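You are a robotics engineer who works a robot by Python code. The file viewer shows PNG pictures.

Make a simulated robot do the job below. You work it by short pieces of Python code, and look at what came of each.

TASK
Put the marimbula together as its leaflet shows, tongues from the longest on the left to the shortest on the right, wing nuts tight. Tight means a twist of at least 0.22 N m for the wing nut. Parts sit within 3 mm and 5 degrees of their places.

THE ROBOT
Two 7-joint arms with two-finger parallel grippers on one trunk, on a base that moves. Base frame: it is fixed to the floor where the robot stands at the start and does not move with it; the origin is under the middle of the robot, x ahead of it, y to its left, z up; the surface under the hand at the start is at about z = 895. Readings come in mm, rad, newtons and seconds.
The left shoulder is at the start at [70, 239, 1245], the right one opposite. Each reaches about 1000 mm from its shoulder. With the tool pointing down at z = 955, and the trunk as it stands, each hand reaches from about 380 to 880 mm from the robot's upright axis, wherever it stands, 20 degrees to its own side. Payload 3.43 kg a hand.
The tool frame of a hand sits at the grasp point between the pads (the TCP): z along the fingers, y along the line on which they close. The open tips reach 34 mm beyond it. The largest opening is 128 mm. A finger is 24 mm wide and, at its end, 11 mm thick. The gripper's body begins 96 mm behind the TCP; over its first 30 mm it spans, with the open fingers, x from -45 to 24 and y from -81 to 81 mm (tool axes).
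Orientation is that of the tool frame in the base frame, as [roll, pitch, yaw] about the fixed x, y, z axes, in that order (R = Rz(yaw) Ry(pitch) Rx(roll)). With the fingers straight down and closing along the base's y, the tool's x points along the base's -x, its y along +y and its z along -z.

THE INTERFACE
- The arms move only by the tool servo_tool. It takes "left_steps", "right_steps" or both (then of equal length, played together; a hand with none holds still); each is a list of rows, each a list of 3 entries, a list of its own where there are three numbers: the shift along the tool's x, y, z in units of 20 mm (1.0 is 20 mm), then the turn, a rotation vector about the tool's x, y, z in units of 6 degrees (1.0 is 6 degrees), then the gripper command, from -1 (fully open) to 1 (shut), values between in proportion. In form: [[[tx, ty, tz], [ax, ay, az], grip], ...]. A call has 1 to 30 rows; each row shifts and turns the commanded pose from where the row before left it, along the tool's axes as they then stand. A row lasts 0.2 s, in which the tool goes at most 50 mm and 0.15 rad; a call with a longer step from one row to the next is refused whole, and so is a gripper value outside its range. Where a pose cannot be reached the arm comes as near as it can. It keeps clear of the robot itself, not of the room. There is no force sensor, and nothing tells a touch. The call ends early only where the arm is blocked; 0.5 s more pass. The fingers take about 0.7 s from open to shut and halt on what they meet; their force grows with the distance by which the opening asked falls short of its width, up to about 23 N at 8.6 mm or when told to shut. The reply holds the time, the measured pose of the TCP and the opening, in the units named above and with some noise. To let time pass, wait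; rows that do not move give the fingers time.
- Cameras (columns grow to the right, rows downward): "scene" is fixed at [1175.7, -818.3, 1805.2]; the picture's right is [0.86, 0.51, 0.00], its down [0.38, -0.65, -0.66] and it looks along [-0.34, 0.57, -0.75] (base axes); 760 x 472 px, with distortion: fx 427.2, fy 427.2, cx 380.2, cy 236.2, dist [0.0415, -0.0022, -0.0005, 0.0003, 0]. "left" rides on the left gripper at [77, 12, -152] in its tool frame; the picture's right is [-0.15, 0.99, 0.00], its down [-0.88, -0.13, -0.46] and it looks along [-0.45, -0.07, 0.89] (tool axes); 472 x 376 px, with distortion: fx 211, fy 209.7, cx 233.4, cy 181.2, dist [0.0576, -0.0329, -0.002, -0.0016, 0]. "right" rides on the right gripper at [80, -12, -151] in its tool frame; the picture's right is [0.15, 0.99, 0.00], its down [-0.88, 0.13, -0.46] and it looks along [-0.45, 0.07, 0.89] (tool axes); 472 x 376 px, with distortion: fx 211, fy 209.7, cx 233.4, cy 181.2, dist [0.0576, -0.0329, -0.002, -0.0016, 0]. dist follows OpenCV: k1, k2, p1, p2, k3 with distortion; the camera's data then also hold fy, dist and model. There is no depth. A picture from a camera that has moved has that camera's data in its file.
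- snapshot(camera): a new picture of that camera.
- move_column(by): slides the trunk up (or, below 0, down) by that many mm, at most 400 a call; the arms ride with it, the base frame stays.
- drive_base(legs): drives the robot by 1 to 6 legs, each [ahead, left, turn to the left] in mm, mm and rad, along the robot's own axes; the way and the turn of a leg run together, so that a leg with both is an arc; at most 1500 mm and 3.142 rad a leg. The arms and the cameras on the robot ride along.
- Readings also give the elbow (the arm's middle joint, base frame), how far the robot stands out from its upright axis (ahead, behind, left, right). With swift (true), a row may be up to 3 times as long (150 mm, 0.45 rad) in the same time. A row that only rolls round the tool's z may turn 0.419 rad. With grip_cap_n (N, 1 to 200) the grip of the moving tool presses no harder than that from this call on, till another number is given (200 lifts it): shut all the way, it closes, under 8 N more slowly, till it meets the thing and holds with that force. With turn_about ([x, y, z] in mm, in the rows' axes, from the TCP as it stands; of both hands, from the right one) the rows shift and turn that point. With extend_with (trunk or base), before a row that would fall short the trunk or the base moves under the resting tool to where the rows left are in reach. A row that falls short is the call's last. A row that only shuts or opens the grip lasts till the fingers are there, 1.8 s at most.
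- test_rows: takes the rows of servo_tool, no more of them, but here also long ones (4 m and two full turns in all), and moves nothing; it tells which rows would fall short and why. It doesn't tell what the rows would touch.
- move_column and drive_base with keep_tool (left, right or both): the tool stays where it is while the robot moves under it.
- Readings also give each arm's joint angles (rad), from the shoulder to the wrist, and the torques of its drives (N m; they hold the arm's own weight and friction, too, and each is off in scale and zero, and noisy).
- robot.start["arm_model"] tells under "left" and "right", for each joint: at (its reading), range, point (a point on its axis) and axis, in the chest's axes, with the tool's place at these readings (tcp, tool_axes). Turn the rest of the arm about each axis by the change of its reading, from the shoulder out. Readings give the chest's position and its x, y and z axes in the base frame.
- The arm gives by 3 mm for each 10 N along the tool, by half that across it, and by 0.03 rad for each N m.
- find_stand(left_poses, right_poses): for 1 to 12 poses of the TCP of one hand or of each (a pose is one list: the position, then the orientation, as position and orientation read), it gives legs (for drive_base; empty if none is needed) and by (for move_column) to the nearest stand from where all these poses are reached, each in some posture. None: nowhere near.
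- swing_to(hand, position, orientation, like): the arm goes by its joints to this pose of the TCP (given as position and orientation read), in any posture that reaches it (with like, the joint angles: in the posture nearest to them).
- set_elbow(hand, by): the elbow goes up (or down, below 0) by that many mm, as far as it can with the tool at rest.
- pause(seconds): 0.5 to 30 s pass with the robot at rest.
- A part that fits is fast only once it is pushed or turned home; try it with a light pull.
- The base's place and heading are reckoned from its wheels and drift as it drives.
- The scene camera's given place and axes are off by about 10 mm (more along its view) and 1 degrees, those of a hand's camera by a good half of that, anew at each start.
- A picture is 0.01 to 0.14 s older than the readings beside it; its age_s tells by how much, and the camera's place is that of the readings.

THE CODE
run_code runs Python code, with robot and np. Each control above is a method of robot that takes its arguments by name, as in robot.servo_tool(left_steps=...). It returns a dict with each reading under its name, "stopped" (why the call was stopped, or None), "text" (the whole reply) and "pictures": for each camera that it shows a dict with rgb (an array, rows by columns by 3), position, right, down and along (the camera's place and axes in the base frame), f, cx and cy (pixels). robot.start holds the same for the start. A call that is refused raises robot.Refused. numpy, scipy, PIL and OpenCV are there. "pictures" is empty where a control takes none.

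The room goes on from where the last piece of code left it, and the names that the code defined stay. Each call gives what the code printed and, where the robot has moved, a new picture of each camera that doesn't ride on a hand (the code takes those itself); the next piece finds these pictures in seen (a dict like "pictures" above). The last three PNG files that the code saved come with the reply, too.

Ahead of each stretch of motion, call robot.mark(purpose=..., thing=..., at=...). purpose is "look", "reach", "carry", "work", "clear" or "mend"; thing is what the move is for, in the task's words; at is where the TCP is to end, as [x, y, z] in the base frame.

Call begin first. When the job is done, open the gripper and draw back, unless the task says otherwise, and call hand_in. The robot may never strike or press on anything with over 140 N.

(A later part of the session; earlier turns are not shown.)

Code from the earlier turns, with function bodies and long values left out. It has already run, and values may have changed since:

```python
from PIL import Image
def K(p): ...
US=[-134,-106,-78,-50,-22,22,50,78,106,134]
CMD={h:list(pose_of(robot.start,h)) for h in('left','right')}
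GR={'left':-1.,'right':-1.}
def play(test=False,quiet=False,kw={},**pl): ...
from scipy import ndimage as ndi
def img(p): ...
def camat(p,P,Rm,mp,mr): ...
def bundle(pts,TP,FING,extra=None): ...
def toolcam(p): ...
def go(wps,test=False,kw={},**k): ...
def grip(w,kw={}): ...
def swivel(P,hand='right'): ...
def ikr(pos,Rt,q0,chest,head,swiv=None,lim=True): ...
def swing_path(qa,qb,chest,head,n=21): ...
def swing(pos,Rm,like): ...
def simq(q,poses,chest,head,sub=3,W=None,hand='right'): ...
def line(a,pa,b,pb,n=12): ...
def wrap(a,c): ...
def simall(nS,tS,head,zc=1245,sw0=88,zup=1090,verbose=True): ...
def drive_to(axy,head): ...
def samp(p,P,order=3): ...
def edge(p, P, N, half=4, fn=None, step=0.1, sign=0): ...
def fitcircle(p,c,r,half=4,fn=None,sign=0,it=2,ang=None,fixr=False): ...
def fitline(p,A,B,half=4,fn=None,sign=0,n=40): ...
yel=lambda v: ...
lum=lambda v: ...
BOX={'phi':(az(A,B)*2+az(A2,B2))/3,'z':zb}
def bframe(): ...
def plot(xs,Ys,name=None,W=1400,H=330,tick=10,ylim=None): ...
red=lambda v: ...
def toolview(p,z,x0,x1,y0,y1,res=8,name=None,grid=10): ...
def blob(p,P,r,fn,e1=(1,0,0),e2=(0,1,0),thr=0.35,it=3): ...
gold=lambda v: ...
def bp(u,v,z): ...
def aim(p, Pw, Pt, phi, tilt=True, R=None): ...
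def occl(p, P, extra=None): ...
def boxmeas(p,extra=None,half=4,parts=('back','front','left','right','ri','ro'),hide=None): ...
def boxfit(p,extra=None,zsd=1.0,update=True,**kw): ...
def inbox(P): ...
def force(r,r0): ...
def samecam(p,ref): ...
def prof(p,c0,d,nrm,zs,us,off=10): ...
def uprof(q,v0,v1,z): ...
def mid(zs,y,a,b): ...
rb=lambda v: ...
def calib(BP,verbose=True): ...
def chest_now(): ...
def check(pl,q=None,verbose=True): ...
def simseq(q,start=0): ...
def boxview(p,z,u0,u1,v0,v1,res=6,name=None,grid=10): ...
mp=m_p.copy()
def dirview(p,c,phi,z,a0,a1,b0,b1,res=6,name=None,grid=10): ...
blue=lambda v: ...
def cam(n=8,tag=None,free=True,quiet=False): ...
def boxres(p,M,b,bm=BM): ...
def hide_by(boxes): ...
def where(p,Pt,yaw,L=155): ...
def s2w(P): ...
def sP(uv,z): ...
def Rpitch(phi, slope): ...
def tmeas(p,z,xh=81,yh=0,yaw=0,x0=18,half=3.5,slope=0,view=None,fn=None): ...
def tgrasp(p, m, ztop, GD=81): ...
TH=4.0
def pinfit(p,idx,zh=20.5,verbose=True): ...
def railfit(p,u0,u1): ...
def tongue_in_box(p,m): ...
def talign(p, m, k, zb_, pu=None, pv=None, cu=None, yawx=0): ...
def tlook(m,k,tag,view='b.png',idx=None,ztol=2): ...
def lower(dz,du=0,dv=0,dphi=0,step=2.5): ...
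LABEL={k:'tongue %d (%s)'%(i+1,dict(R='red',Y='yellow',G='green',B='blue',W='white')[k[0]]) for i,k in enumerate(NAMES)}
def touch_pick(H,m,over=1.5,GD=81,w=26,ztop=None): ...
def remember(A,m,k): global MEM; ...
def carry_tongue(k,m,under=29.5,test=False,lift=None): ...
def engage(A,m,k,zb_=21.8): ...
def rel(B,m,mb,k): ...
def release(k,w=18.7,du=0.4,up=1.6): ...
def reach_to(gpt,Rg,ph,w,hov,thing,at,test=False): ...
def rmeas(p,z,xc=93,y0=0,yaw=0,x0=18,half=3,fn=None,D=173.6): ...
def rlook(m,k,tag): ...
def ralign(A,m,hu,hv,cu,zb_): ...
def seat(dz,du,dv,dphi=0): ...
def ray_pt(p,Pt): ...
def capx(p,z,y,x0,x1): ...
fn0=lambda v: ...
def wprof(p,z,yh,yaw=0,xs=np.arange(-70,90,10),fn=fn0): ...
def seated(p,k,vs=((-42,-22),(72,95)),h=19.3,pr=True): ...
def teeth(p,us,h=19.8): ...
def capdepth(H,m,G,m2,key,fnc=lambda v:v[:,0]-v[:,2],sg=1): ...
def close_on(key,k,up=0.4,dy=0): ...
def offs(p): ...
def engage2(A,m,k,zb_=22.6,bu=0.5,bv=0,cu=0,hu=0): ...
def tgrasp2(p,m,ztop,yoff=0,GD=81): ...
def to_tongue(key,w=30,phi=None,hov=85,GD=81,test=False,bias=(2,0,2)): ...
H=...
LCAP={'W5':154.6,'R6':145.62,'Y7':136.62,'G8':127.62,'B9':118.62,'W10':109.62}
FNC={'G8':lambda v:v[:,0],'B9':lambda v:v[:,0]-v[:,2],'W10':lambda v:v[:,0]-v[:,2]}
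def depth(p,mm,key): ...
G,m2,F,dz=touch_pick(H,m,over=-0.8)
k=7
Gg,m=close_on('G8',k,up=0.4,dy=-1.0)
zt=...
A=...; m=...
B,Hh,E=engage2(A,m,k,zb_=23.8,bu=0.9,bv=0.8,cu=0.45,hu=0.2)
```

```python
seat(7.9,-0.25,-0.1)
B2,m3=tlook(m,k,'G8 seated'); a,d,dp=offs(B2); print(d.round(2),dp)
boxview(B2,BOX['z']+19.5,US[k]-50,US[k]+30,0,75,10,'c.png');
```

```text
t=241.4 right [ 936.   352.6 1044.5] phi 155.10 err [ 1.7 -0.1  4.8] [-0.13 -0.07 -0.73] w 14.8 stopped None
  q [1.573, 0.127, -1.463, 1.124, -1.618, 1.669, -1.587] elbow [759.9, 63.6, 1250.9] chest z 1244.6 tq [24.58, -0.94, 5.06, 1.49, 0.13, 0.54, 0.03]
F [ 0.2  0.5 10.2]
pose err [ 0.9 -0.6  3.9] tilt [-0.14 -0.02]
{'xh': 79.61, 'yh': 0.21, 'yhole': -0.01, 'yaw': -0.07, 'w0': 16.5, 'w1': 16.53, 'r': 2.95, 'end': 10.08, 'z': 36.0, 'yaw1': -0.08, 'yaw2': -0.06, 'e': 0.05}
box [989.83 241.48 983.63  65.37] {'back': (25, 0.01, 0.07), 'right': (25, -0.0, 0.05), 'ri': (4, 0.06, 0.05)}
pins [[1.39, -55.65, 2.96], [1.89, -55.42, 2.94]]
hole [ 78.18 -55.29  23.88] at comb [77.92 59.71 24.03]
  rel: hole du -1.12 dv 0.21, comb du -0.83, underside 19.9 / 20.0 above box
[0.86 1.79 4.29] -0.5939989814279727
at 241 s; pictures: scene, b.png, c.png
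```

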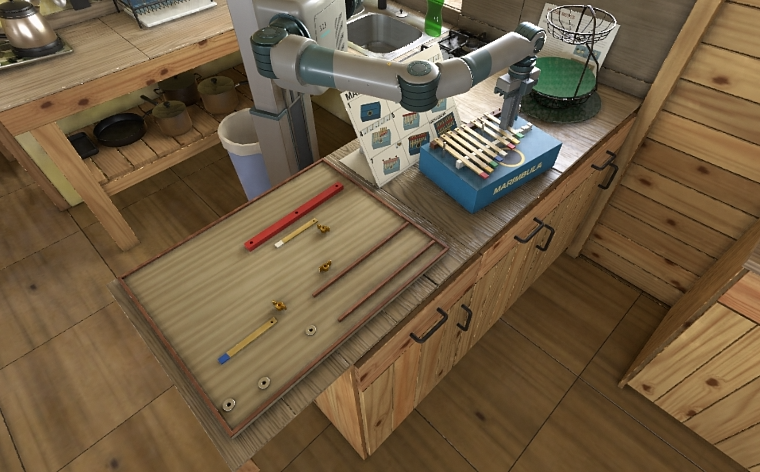

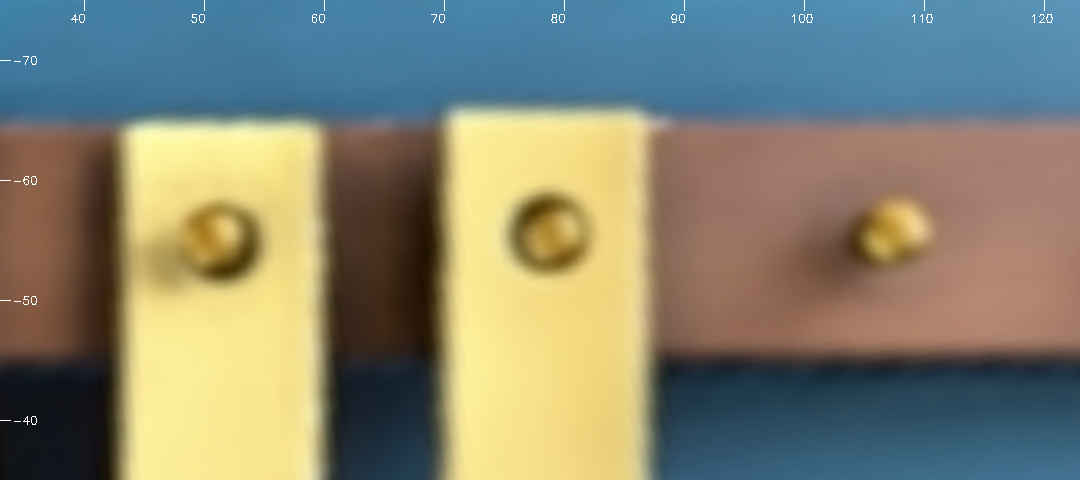

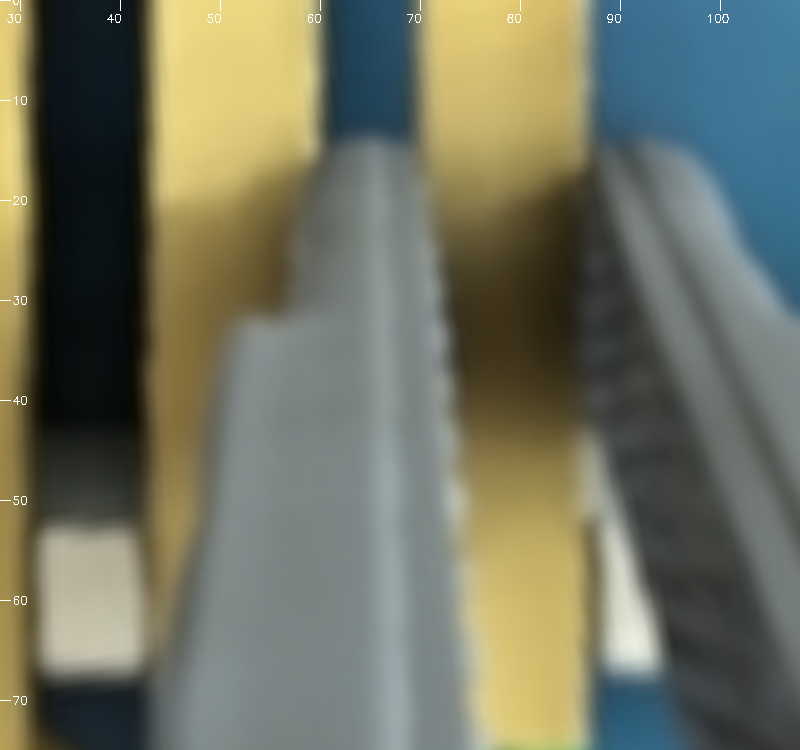

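```python
def reseat(key,du,dv=0,lift=6.5,end=0.0):
    eu,ev=bframe(); p0,R0_=CMD['right']; up=np.array([0,0,1.]); p1=p0+du*eu+dv*ev
    robot.mark(purpose='mend',thing=LABEL[key],at=[float(x) for x in p1])
    return play(right=([(p0+(lift-1.5)*up,R0_),((p0+p1)/2+lift*up,R0_),(p1+lift*up,R0_),(p1+(lift-1)*up,R0_),(p1+(lift*0.55)*up,R0_),(p1+(lift*0.25)*up,R0_),(p1+end*up,R0_)],[1.]*7))
r=reseat('G8',1.25,-0.2); print('F',force(r,B['r']))
B2,m3=tlook(m,k,'G8 seated'); a,d,dp=offs(B2); print(d.round(2),dp)
boxview(B2,BOX['z']+19.5,US[k]-50,US[k]+30,0,75,10,'c.png');
```

```text
t=243.1 right [ 936.9  352.3 1040.2] phi 155.16 err [ 2.3 -1.6  0.5] [-0.14  0.32 -0.67] w 14.8 stopped None
  q [1.569, 0.124, -1.464, 1.117, -1.618, 1.667, -1.588] elbow [760.6, 62.7, 1249.1] chest z 1244.9 tq [29.66, -1.5, 7.23, 1.33, -0.26, 0.01, -0.02]
F [-2.2 -1.1  3.3]
pose err [ 1.7 -1.6 -0. ] tilt [-0.12  0.31]
{'xh': 79.26, 'yh': 0.23, 'yhole': 0.37, 'yaw': -0.05, 'w0': 16.54, 'w1': 16.47, 'r': 3.01, 'end': 10.43, 'z': 36.0, 'yaw1': -0.02, 'yaw2': -0.08, 'e': 0.06}
box [990.36 240.77 983.53  65.44] {'back': (24, 0.02, 0.05), 'right': (29, -0.02, 0.05), 'ri': (6, -0.01, 0.1)}
pins [[1.38, -55.45, 2.81], [1.99, -55.66, 2.99]]
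hole [ 79.42 -54.91  20.46] at comb [79.04 60.09 19.98]
  rel: hole du 0.12 dv 0.59, comb du 0.29, underside 16.5 / 16.0 above box
[0.78 2.01 0.44] -0.6293792600791193
at 243 s; pictures: scene, b.png, c.png
```

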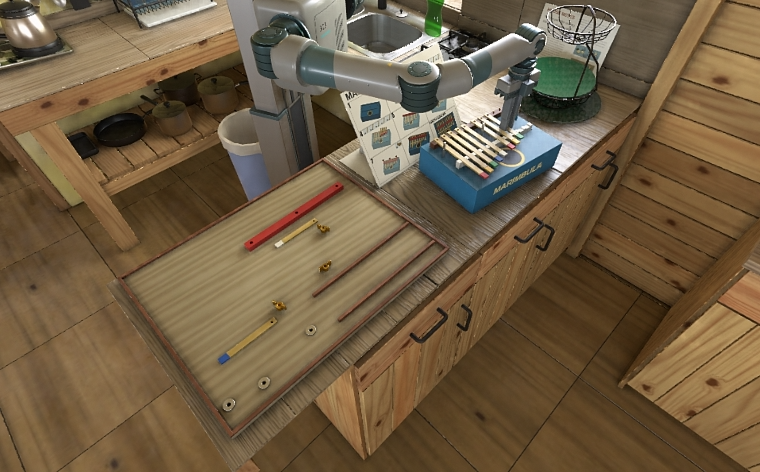

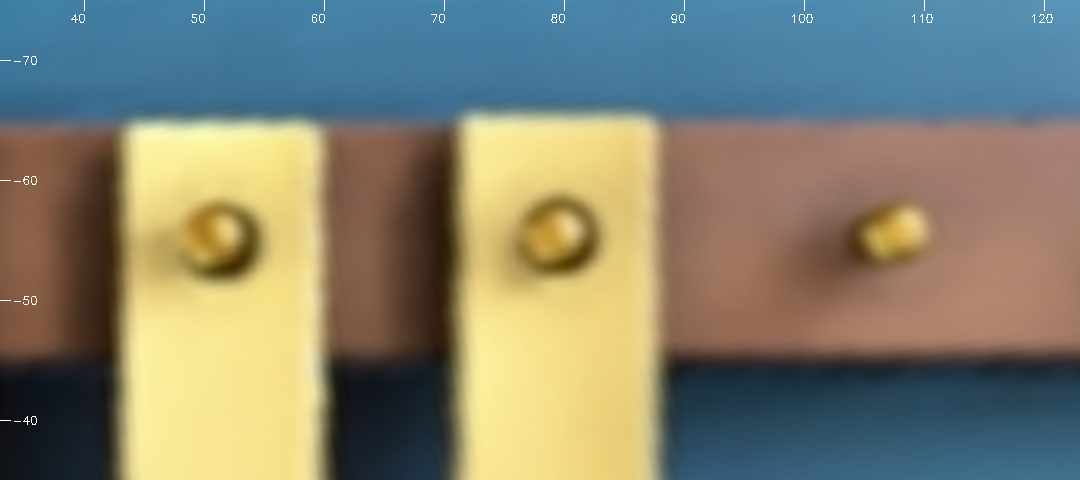

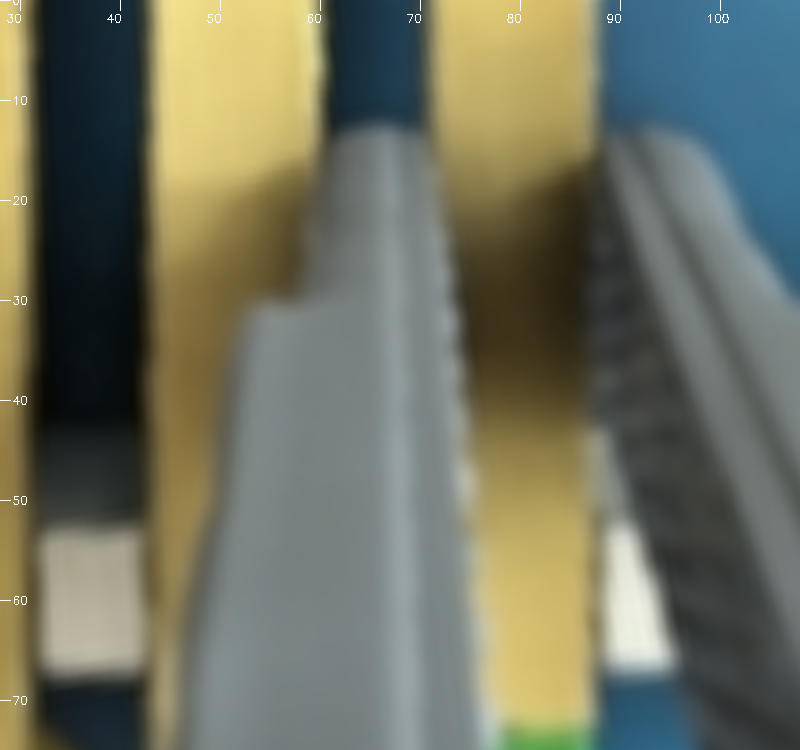

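```python
remember(B2,m3|{'xh':m['xh']},k)
B3=release(k,w=18.1,du=-0.1,up=0.2)
for j in range(5,8): seated(B3,j,vs=((-42,-22),(-5,12),(70,80)))
pinfit(B3,[8,9]); teeth(B3,[134])
to_tongue('B9',test=True)
```

```text
mem {'P': array([829.396, 315.753, 983.237]), 'phi': np.float64(155.79535596675566), 'eu': array([0.416, 0.91 , 0.   ])}
t=245.1 right [ 937.2  352.8 1053.1] phi 155.16 err [ 2.6 -1.  -0.8] [ 0.01  0.37 -0.67] w 17.9 stopped None
  q [1.585, 0.122, -1.456, 1.115, -1.606, 1.681, -1.588] elbow [761.8, 63.2, 1254.7] chest z 1244.8 tq [32.08, -1.17, 8.08, 1.4, -0.03, 0.38, -0.06]
pose err [ 2.  -0.9 -1.1] tilt [0.03 0.35]
box [990.55 240.38 983.88  65.4 ] {'back': (28, 0.0, 0.06), 'left': (6, 0.0, 0.09), 'right': (22, -0.0, 0.06), 'ri': (6, 0.0, 0.09)}
tongue 5 edges [[-8.11, 9.42], [-8.03, 9.51], [-8.05, 9.54]] centres [0.66 0.74 0.75] cam u 67
tongue 6 edges [[-8.04, 8.93], [-7.99, 9.08], [-8.57, 8.87]] centres [0.45 0.54 0.15] cam u 67
tongue 7 edges [[-6.42, 10.23], [-6.34, 10.18], [nan, 10.13]] centres [1.91 1.92  nan] cam u 67
pins [[1.67, -55.57, 2.93], [1.95, -55.52, 2.93]]
134 rise at 10.1 fall at 5.8
rows 31 end q [ 1.43  1.66 -1.5   1.01 -1.52  1.52 -1.82] margin J6 0.24 max step 0.13 elbow z 1243.0 1276.0
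not moved
at 245 s; pictures: scene, c.png
```

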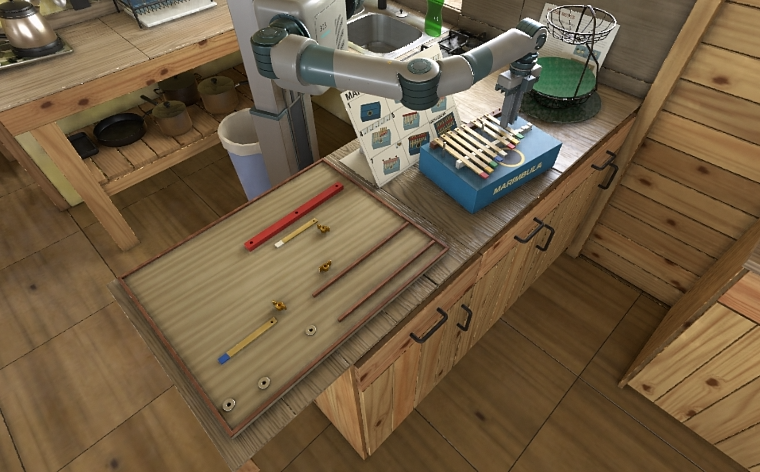

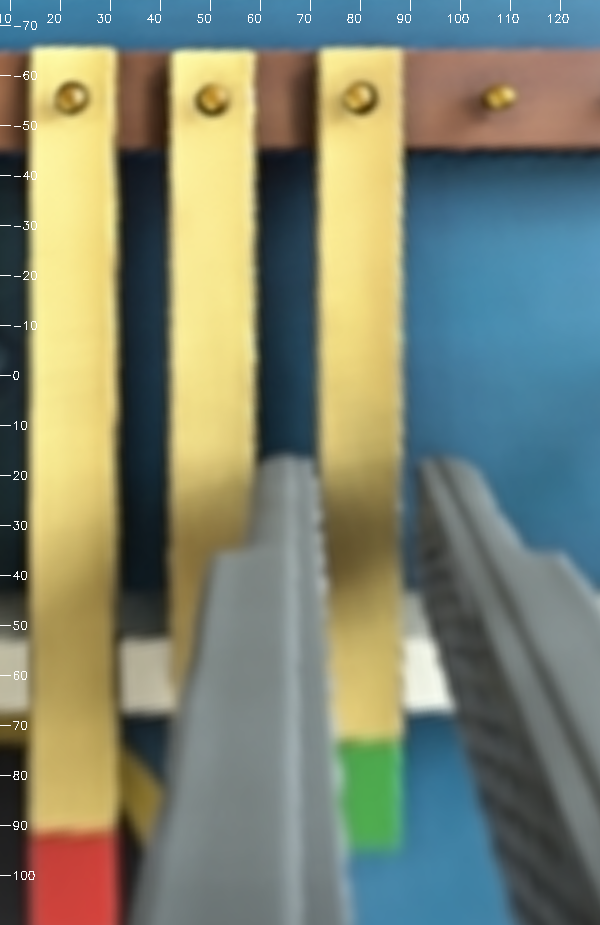

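```python
PINU=1.2; COMBU=1.0
res=to_tongue('B9',bias=(5,-2,2))
if res:
    H,m=res; zt=depth(H,m,'B9')
    Image.fromarray(np.clip(H['rgb'],0,255).astype('uint8')).resize((944,752),Image.LANCZOS).save('b.png')
    if abs(m['yh'])<7 and abs(m['yaw'])<3 and abs(zt-m['z'])<2.5 and m['e']<0.2:
        G,m2,F,dz=touch_pick(H,m,over=-1.5); zt=depth(G,m2,'B9')
```

```text
rows 31 end q [ 1.43  1.65 -1.5   0.99 -1.52  1.52 -1.83] margin J6 0.24 max step 0.14 elbow z 1243.0 1276.0
t=253.0 right [ 653.3 -594.3  991.1] phi 73.80 err [-6.4  1.6 -1.5] [ 0.29  0.19 -0.49] w 29.2 stopped None
  q [1.3, 1.67, -1.417, 1.018, -1.485, 1.491, -1.813] elbow [377.8, -402.0, 1253.5] chest z 1244.8 tq [4.18, 6.1, 7.5, -0.08, -0.28, 0.13, -0.08]
pose err [-7.2  0.8 -1.9] tilt [0.29 0.13]
{'xh': 82.85, 'yh': 3.76, 'yhole': 3.8, 'yaw': -0.07, 'w0': 16.32, 'w1': 16.23, 'r': 2.84, 'end': 10.3, 'z': 85.45, 'yaw1': -0.04, 'yaw2': -0.09, 'e': 0.08}
hole-cap 119.25 -> tongue top at 84.22
t=254.7 right [ 658.3 -593.8  941. ] phi 74.03 err [-5.5  1.1 -2.9] [ 0.25  0.26 -0.33] w 27.0 stopped None
  q [1.227, 1.641, -1.504, 0.993, -1.395, 1.356, -1.826] elbow [389.9, -397.9, 1247.4] chest z 1244.8 tq [4.9, 9.32, 7.19, -0.56, 0.01, 0.17, -0.11]
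pose err [-6.2  0.1 -2.4] tilt [0.28 0.19]
F [ 3.3 -0.7 -4.8] held back -0.6 tcp z 941.5
{'xh': 80.06, 'yh': -0.53, 'yhole': -0.58, 'yaw': -0.02, 'w0': 16.11, 'w1': 16.07, 'r': 2.86, 'end': 10.05, 'z': 35.3, 'yaw1': -0.0, 'yaw2': -0.04, 'e': 0.07}
hole-cap 118.59 -> tongue top at 35.34
at 255 s; pictures: scene, b.png, a.png
```

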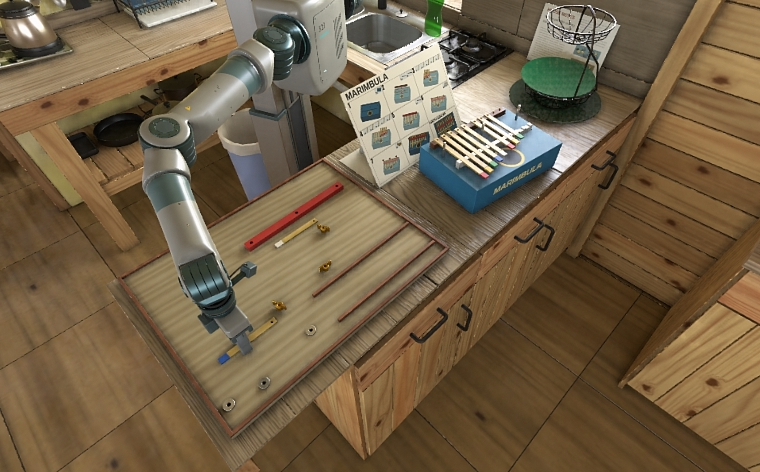

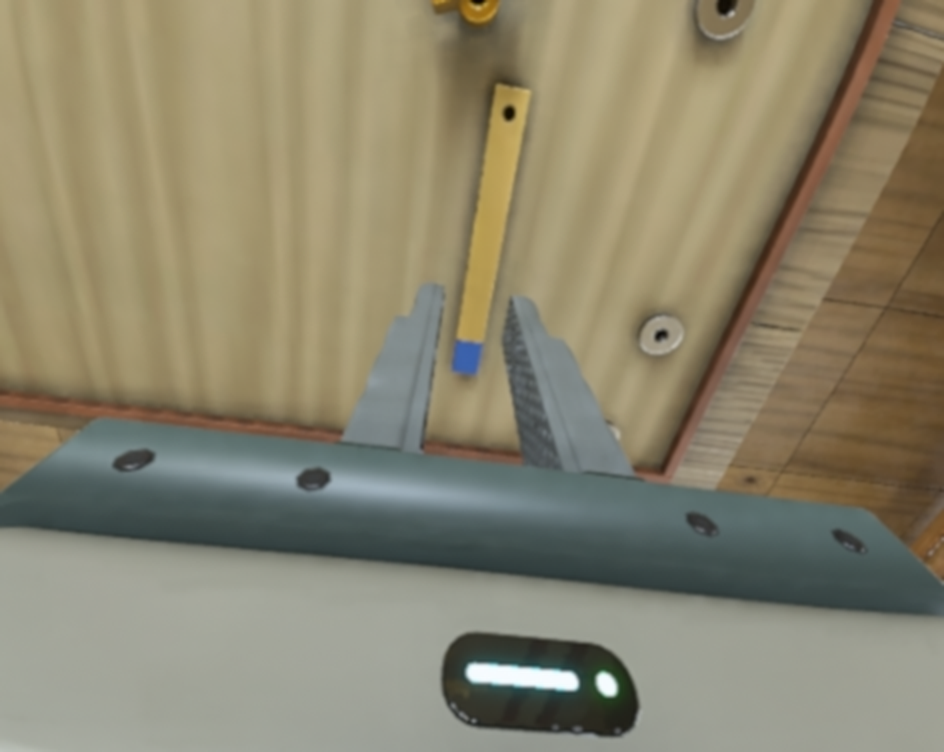

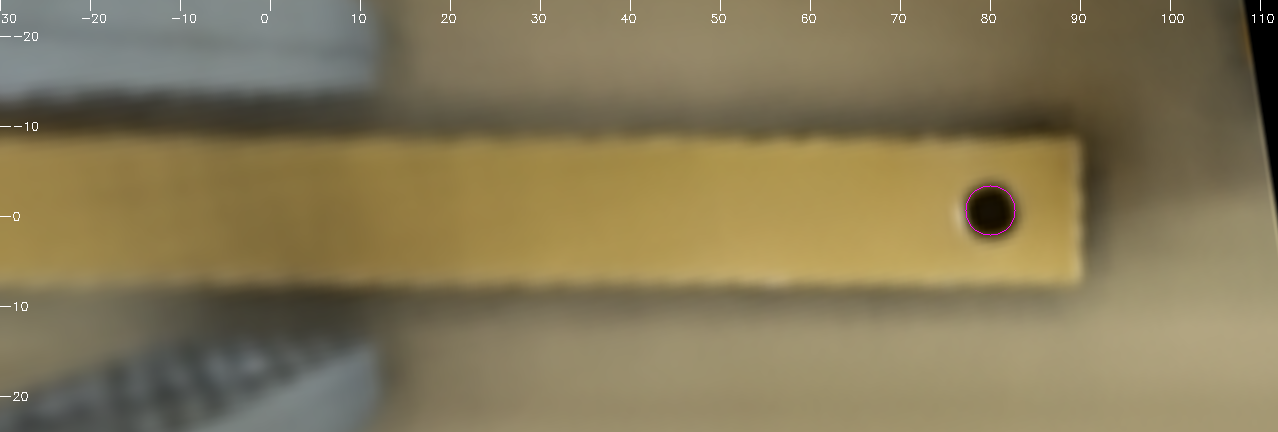

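```python
def close_on2(key,k,up,dy=0):
    p0,R0_=CMD['right']
    robot.mark(purpose='carry',thing=LABEL[key],at=[float(x) for x in bp(US[k],26,1040)])
    p1=p0+[0,0,up]+R0_[:,1]*dy
    r=play(right=([(p1,R0_)]*3,[GR['right'],1.,1.]))
    Gg=cam(10,tag=key+' gripped'); m=tmeas(Gg,36.5,81,0.5); zt=depth(Gg,m,key); m=tmeas(Gg,zt,m['xh'],m['yh'],view='a.png'); return Gg,m
k=8
Gg,m=close_on2('B9',k,1.8,-0.5)
```

```text
t=255.6 right [ 657.8 -592.8  943.5] phi 74.03 err [-5.5  2.  -2.2] [ 0.42  0.21 -0.33] w 15.0 stopped None
  q [1.227, 1.641, -1.501, 0.997, -1.398, 1.361, -1.822] elbow [387.6, -397.9, 1247.2] chest z 1244.8 tq [5.04, 9.0, 6.9, 0.11, -0.07, 0.19, -0.09]
pose err [-6.7  1.1 -3.2] tilt [0.39 0.25]
{'xh': 79.96, 'yh': 0.16, 'yhole': 0.12, 'yaw': -0.09, 'w0': 16.39, 'w1': 16.19, 'r': 2.88, 'end': 10.17, 'z': 36.5, 'yaw1': -0.0, 'yaw2': -0.17, 'e': 0.1}
hole-cap 119.38 -> tongue top at 35.32
{'xh': 79.89, 'yh': 0.07, 'yhole': 0.03, 'yaw': -0.09, 'w0': 16.29, 'w1': 16.08, 'r': 2.86, 'end': 10.11, 'z': 35.32, 'yaw1': -0.01, 'yaw2': -0.18, 'e': 0.1}
at 256 s; pictures: scene, a.png
```

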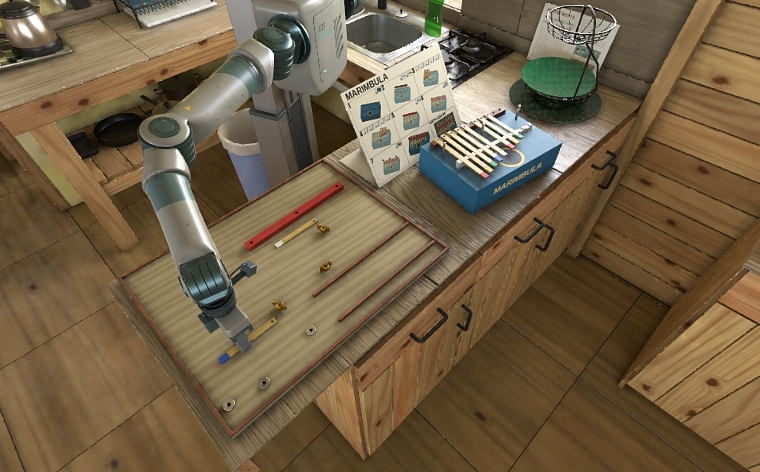

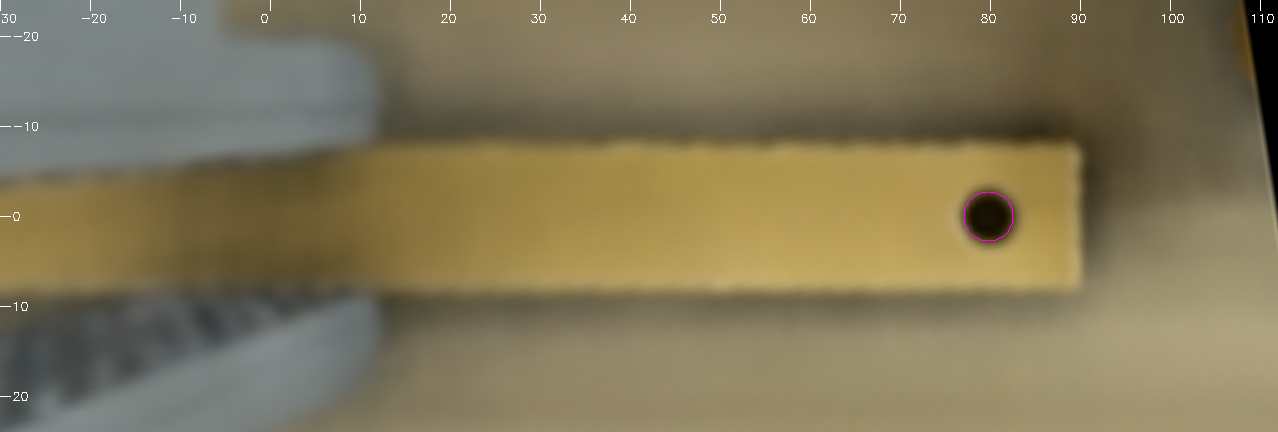

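```python
MEM['P']=MEM['P']+0.35*MEM['eu']; MEM['phi']+=0.2
res=carry_tongue(k,m)
if res:
    A,m=res; a,d,dp=offs(A); print('offs',d.round(2),dp)
    for j in range(5,8): seated(A,j,vs=((-42,-22),(-5,12),(70,76)))
    boxview(A,BOX['z']+19.5,US[k]-70,US[k]+70,0,85,8,'c.png')
```

```text
rows 34 end q [ 1.55  0.02 -1.37  0.96 -1.7   1.72 -1.67] margin J6 0.16 max step 0.15 elbow z 1235.0 1262.0
turn 82
t=264.9 right [ 948.7  379.1 1049.6] phi 155.10 err [ 2.2 -0.7 -2.5] [ 0.01  0.37 -0.8 ] w 15.0 stopped None
  q [1.59, 0.038, -1.459, 0.972, -1.613, 1.674, -1.648] elbow [754.2, 98.6, 1255.9] chest z 1244.1 tq [31.72, -0.73, 7.22, 2.2, -0.12, 0.22, 0.04]
pose err [ 2.  -1.  -2.3] tilt [0.04 0.37]
{'xh': 79.88, 'yh': 0.19, 'yhole': 0.32, 'yaw': -0.08, 'w0': 16.49, 'w1': 16.35, 'r': 3.04, 'end': 10.15, 'z': 35.32, 'yaw1': -0.02, 'yaw2': -0.14, 'e': 0.04}
box [990.75 240.56 983.87  65.43] {'back': (22, 0.01, 0.04), 'right': (18, 0.01, 0.08), 'ri': (6, 0.02, 0.11)}
pins [[1.66, -55.8, 2.92]]
hole [108.56 -55.99  31.04] at comb [108.27  59.01  30.33]
  rel: hole du 1.36 dv -0.49, comb du 1.27, underside 27.0 / 26.3 above box
offs [ 1.48  1.51 -2.19] -0.6941847363425353
tongue 5 edges [[-8.4, 9.53], [-8.34, 9.65], [-8.18, 9.08]] centres [0.56 0.66 0.45] cam u 95
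tongue 6 edges [[-8.4, 9.04], [-8.36, 9.18], [-8.51, 8.99]] centres [0.32 0.41 0.24] cam u 95
tongue 7 edges [[-6.8, 9.97], [-6.8, 10.0], [-7.03, 5.73]] centres [ 1.58  1.6  -0.65] cam u 95
at 265 s; pictures: scene, b.png, c.png
```

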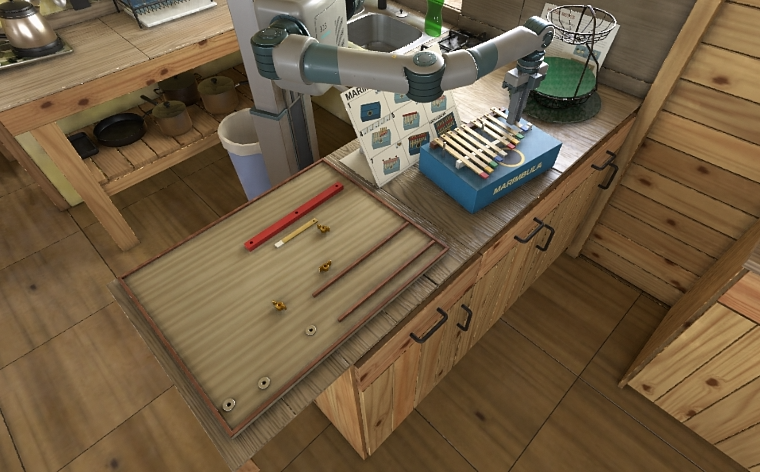

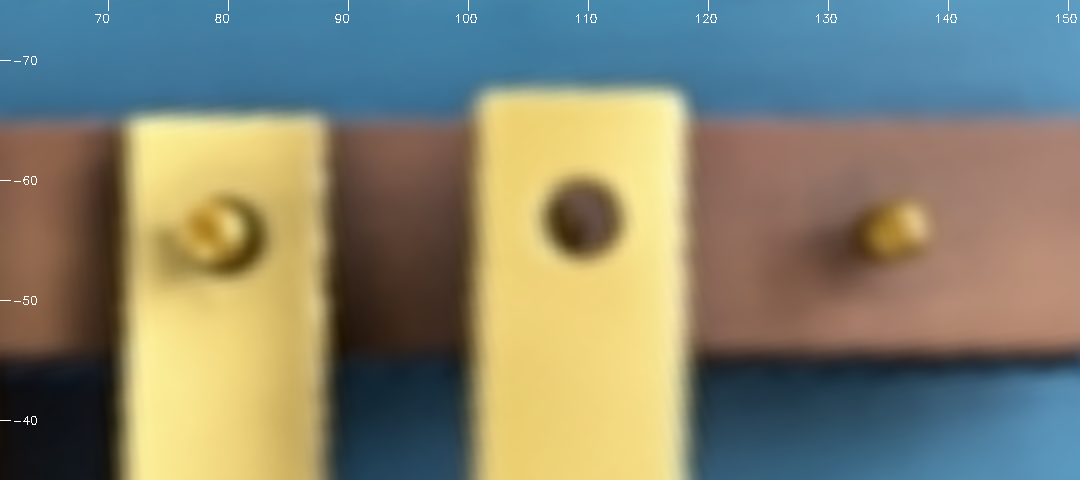

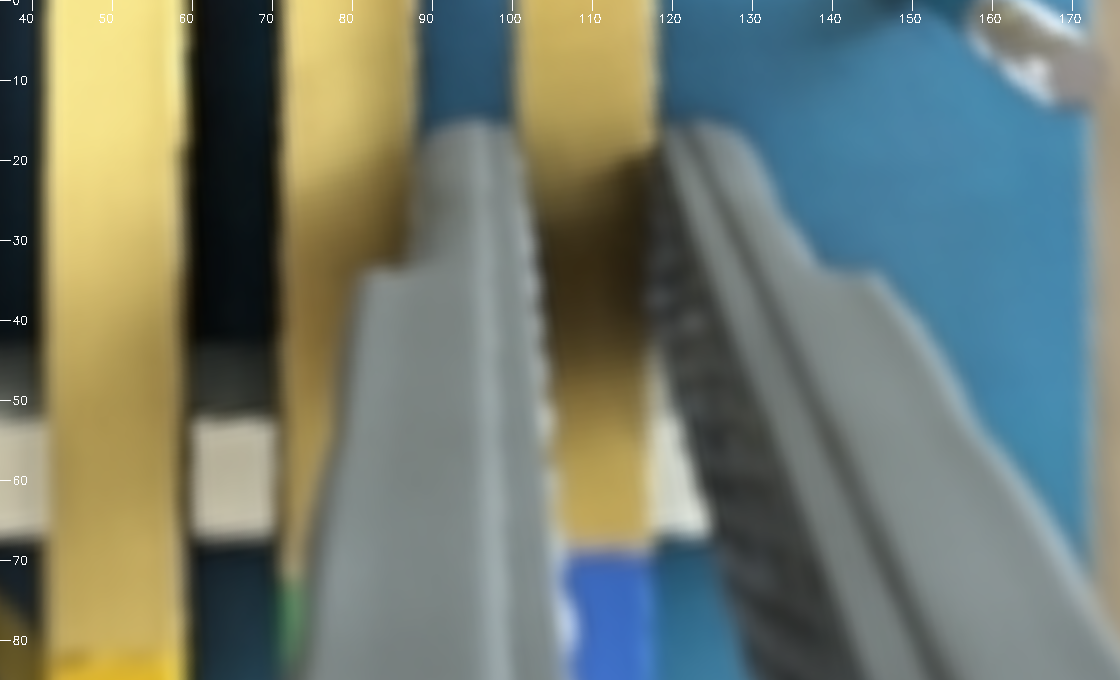

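```python
PINV=-55.75; PINU=1.1; COMBU=0.75
B,Hh,E=engage2(A,m,k,zb_=22.5,bu=0.7,bv=-0.2,cu=0.65,hu=0.4)
seated(B,7,vs=((-42,-22),(-5,12)));
```

```text
corr u,v,z [-0.22  0.04 -4.54] 0.1
t=266.0 right [ 948.3  378.1 1047. ] phi 155.10 err [ 1.9 -1.5 -0.5] [ 0.01  0.37 -0.9 ] w 15.0 stopped None
  q [1.587, 0.044, -1.461, 0.979, -1.616, 1.669, -1.646] elbow [755.5, 95.8, 1252.7] chest z 1244.1 tq [31.43, -1.06, 7.64, 1.83, -0.19, 0.1, 0.03]
F [-1.1 -0.9  0.5]
pose err [ 1.1 -2.1 -0.6] tilt [0.02 0.38]
{'xh': 79.91, 'yh': 0.18, 'yhole': 0.33, 'yaw': -0.09, 'w0': 16.48, 'w1': 16.38, 'r': 3.07, 'end': 10.12, 'z': 35.32, 'yaw1': -0.05, 'yaw2': -0.13, 'e': 0.04}
box [989.69 241.12 984.36  65.39] {'back': (21, 0.0, 0.05), 'right': (18, 0.0, 0.07), 'ri': (7, -0.03, 0.16)}
pins [[1.75, -55.71, 2.86]]
hole [106.87 -55.26  27.75] at comb [106.57  59.73  27.04]
  rel: hole du -0.23 dv 0.49, comb du -0.18, underside 23.8 / 23.0 above box
hole [106.87 -55.22  27.75] at comb [106.57  59.77  27.04]
offs [ 0.01  2.23 -0.94] -0.81
tongue 7 edges [[-6.81, 10.07], [-6.8, 10.06]] centres [1.63 1.63] cam u 94
at 266 s; pictures: scene, b.png, c.png
```

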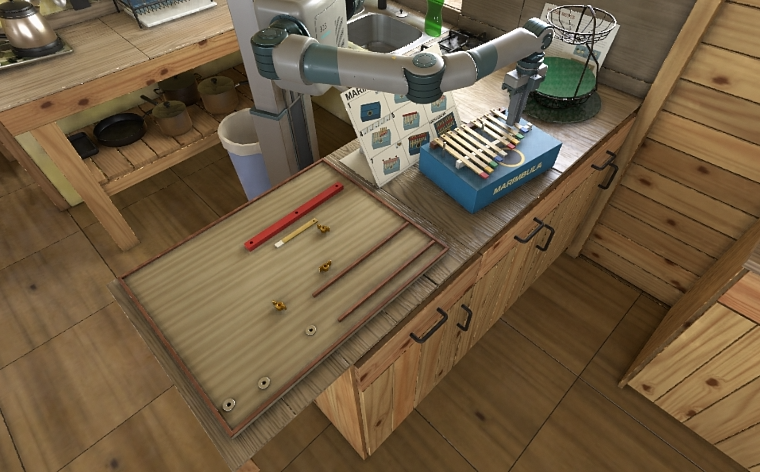

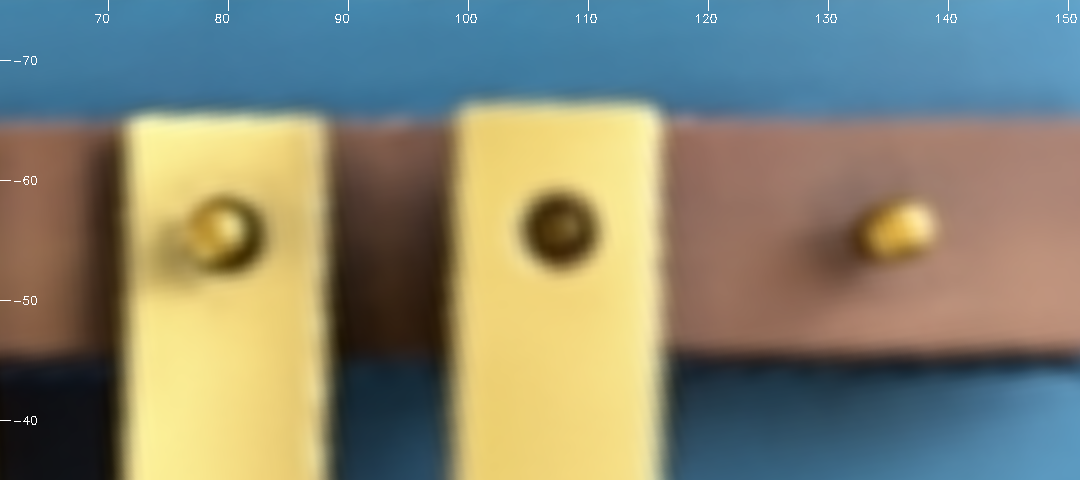

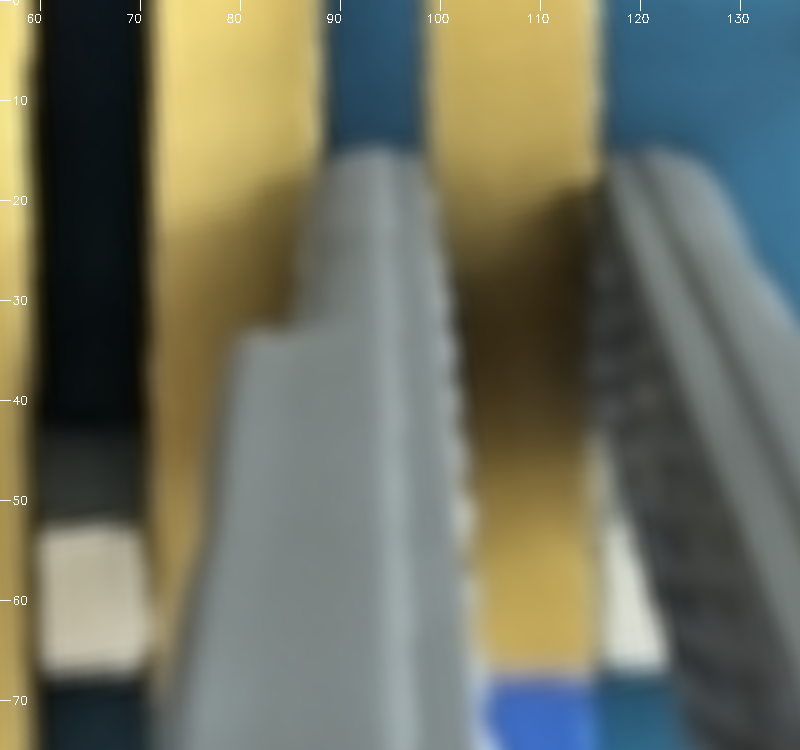

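```python
lower(1.8,du=0.8,dv=-0.45)
B,mb=tlook(m,k,'B9 engaged'); mm,Hh,E=rel(B,m,mb,k); print(offs(B)[1].round(2))
e=seated(B,7,vs=((-42,-22),(-5,12))); c26=(0.3*Hh[0]+0.7*E[0])-US[k]; need=e[1,1]-0.45+19.6-28; print('c26 %.2f need %.2f comb %.2f'%(c26,need,E[0]-US[k]))
if c26>need-0.25 and E[0]-US[k]<1.7:
    du=float(np.clip(need+0.25-c26,0,0.45))
    seat(E[2]-TH-15.5,du,0)
    B2,m3=tlook(m,k,'B9 seated'); print(offs(B2)[1].round(2))
    boxview(B2,BOX['z']+19.5,US[k]-50,US[k]+30,0,75,10,'c.png')
```

```text
t=266.6 right [ 948.1  378.3 1044.1] phi 155.16 err [ 1.7 -2.2 -1.6] [ 0.06  0.35 -0.84] w 15.0 stopped None
  q [1.585, 0.04, -1.463, 0.976, -1.616, 1.667, -1.648] elbow [755.5, 96.9, 1252.2] chest z 1244.1 tq [31.64, -2.13, 7.66, 1.28, -0.17, 0.18, -0.02]
F [-0.8 -1.3  0.1]
pose err [ 1.8 -2.8 -1.3] tilt [0.03 0.35]
{'xh': 79.91, 'yh': 0.17, 'yhole': 0.44, 'yaw': -0.11, 'w0': 16.48, 'w1': 16.39, 'r': 3.09, 'end': 10.12, 'z': 35.32, 'yaw1': -0.07, 'yaw2': -0.14, 'e': 0.04}
box [990.17 240.74 983.2   65.42] {'back': (21, 0.01, 0.03), 'right': (18, -0.0, 0.08), 'ri': (7, -0.0, 0.08)}
pins [[1.64, -55.67, 2.85]]
hole [107.55 -55.29  26.4 ] at comb [107.23  59.71  25.73]
  rel: hole du 0.45 dv 0.46, comb du 0.48, underside 22.4 / 21.7 above box
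hole [107.55 -55.25  26.4 ] at comb [107.23  59.75  25.73]
[-0.13  2.65 -0.46]
tongue 7 edges [[-6.78, 10.15], [-6.77, 10.14]] centres [1.68 1.68] cam u 94
c26 1.33 need 1.29 comb 1.23
t=267.9 right [ 947.9  378.1 1038.8] phi 155.33 err [ 1.5 -2.6 -0.7] [ 0.06  0.22 -0.67] w 15.0 stopped None
  q [1.578, 0.04, -1.466, 0.974, -1.621, 1.66, -1.649] elbow [754.4, 97.6, 1250.3] chest z 1243.1 tq [30.03, -1.17, 6.75, 1.05, -0.32, -0.16, -0.06]
F [-1.3  0.6  2.8]
pose err [ 1.4 -3.5 -0.2] tilt [0.01 0.25]
{'xh': 79.6, 'yh': 0.15, 'yhole': -0.15, 'yaw': -0.09, 'w0': 16.54, 'w1': 16.38, 'r': 3.09, 'end': 10.42, 'z': 35.32, 'yaw1': -0.02, 'yaw2': -0.15, 'e': 0.05}
box [990.13 239.77 983.6   65.42] {'back': (20, 0.01, 0.05), 'right': (18, 0.0, 0.11), 'ri': (6, 0.01, 0.08)}
pins [[1.58, -55.75, 2.9]]
hole [107.73 -55.35  20.72] at comb [107.59  59.65  20.25]
  rel: hole du 0.63 dv 0.40, comb du 0.84, underside 16.7 / 16.3 above box
[0.01 2.28 0.23]
at 268 s; pictures: scene, b.png, c.png
```

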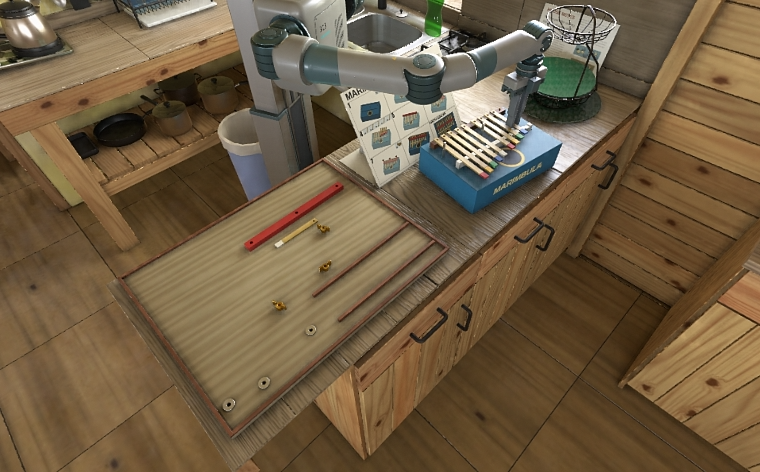

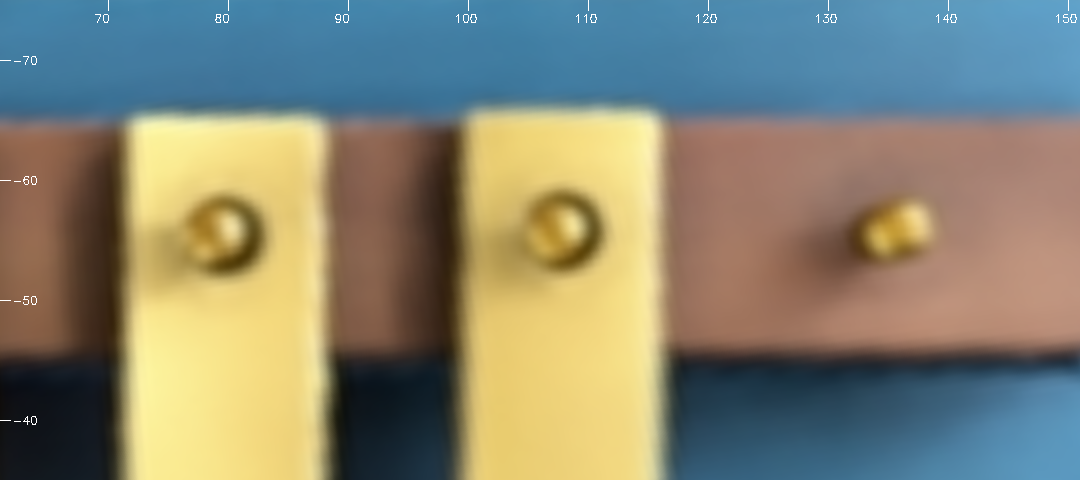

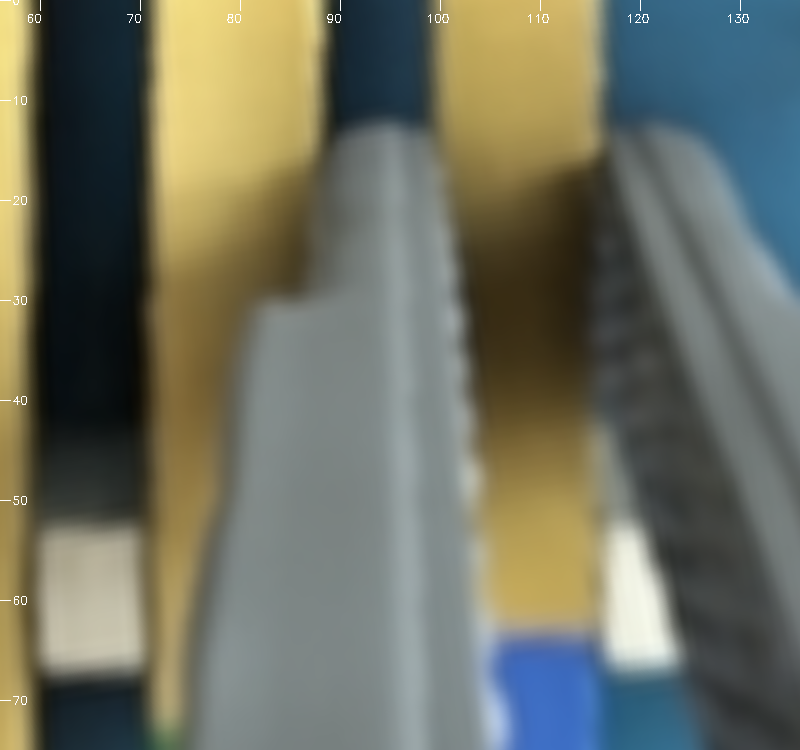

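```python
remember(B2,m3|{'xh':m['xh']},k)
B3=release(k,w=18.1,du=-0.5,up=0.0)
for j in range(6,9): e=seated(B3,j,vs=((-42,-22),(-5,12)))
pinfit(B3,[9])
if abs(e.mean())<2.6:
    res=to_tongue('W10',bias=(3,-1,2))
    if res:
        H,m=res; zt=depth(H,m,'W10')
        Image.fromarray(np.clip(H['rgb'],0,255).astype('uint8')).resize((944,752),Image.LANCZOS).save('b.png')
```

```text
mem {'P': array([829.073, 316.394, 983.441]), 'phi': np.float64(155.98711270727514), 'eu': array([0.416, 0.909, 0.   ])}
t=269.8 right [ 948.8  376.5 1051.7] phi 155.39 err [ 2.6 -3.7 -1.8] [ 0.18  0.17 -0.62] w 18.2 stopped None
  q [1.593, 0.042, -1.459, 0.974, -1.611, 1.674, -1.651] elbow [753.4, 97.4, 1256.7] chest z 1243.6 tq [32.44, -1.41, 7.59, 2.0, -0.03, 0.15, -0.03]
pose err [ 2.2 -3.9 -1.5] tilt [0.15 0.19]
box [990.17 239.86 983.59  65.46] {'back': (22, 0.01, 0.05), 'right': (18, 0.01, 0.06), 'ri': (7, 0.05, 0.17)}
tongue 6 edges [[-8.24, 9.15], [-8.08, 9.35]] centres [0.46 0.63] cam u 93
tongue 7 edges [[-8.44, 8.56], [-8.46, 8.57]] centres [0.06 0.06] cam u 93
tongue 8 edges [[-6.88, 9.82], [-6.98, 9.76]] centres [1.47 1.39] cam u 93
pins [[1.37, -55.93, 3.0]]
rows 25 end q [ 1.43  2.01 -1.52  2.3  -1.58  1.47 -0.86] margin J4 0.15 max step 0.15 elbow z 1240.0 1277.0
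t=276.1 right [ 549.7 -276.8  990.2] phi 73.63 err [-4.6  2.1 -2.4] [ 0.08  0.07 -0.32] w 30.0 stopped None
  q [1.405, 2.007, -1.543, 2.313, -1.597, 1.435, -0.846] elbow [234.5, -387.0, 1276.6] chest z 1248.4 tq [-2.51, 1.81, 7.9, 1.51, -0.14, 0.17, 0.06]
pose err [-4.5  1.1 -2.8] tilt [0.19 0.13]
{'xh': 80.26, 'yh': 2.54, 'yhole': 2.71, 'yaw': -0.26, 'w0': 15.97, 'w1': 15.99, 'r': 2.79, 'end': 10.17, 'z': 84.36, 'yaw1': -0.27, 'yaw2': -0.26, 'e': 0.09}
hole-cap 108.75 -> tongue top at 86.23
at 276 s; pictures: scene, c.png, a.png, b.png
```

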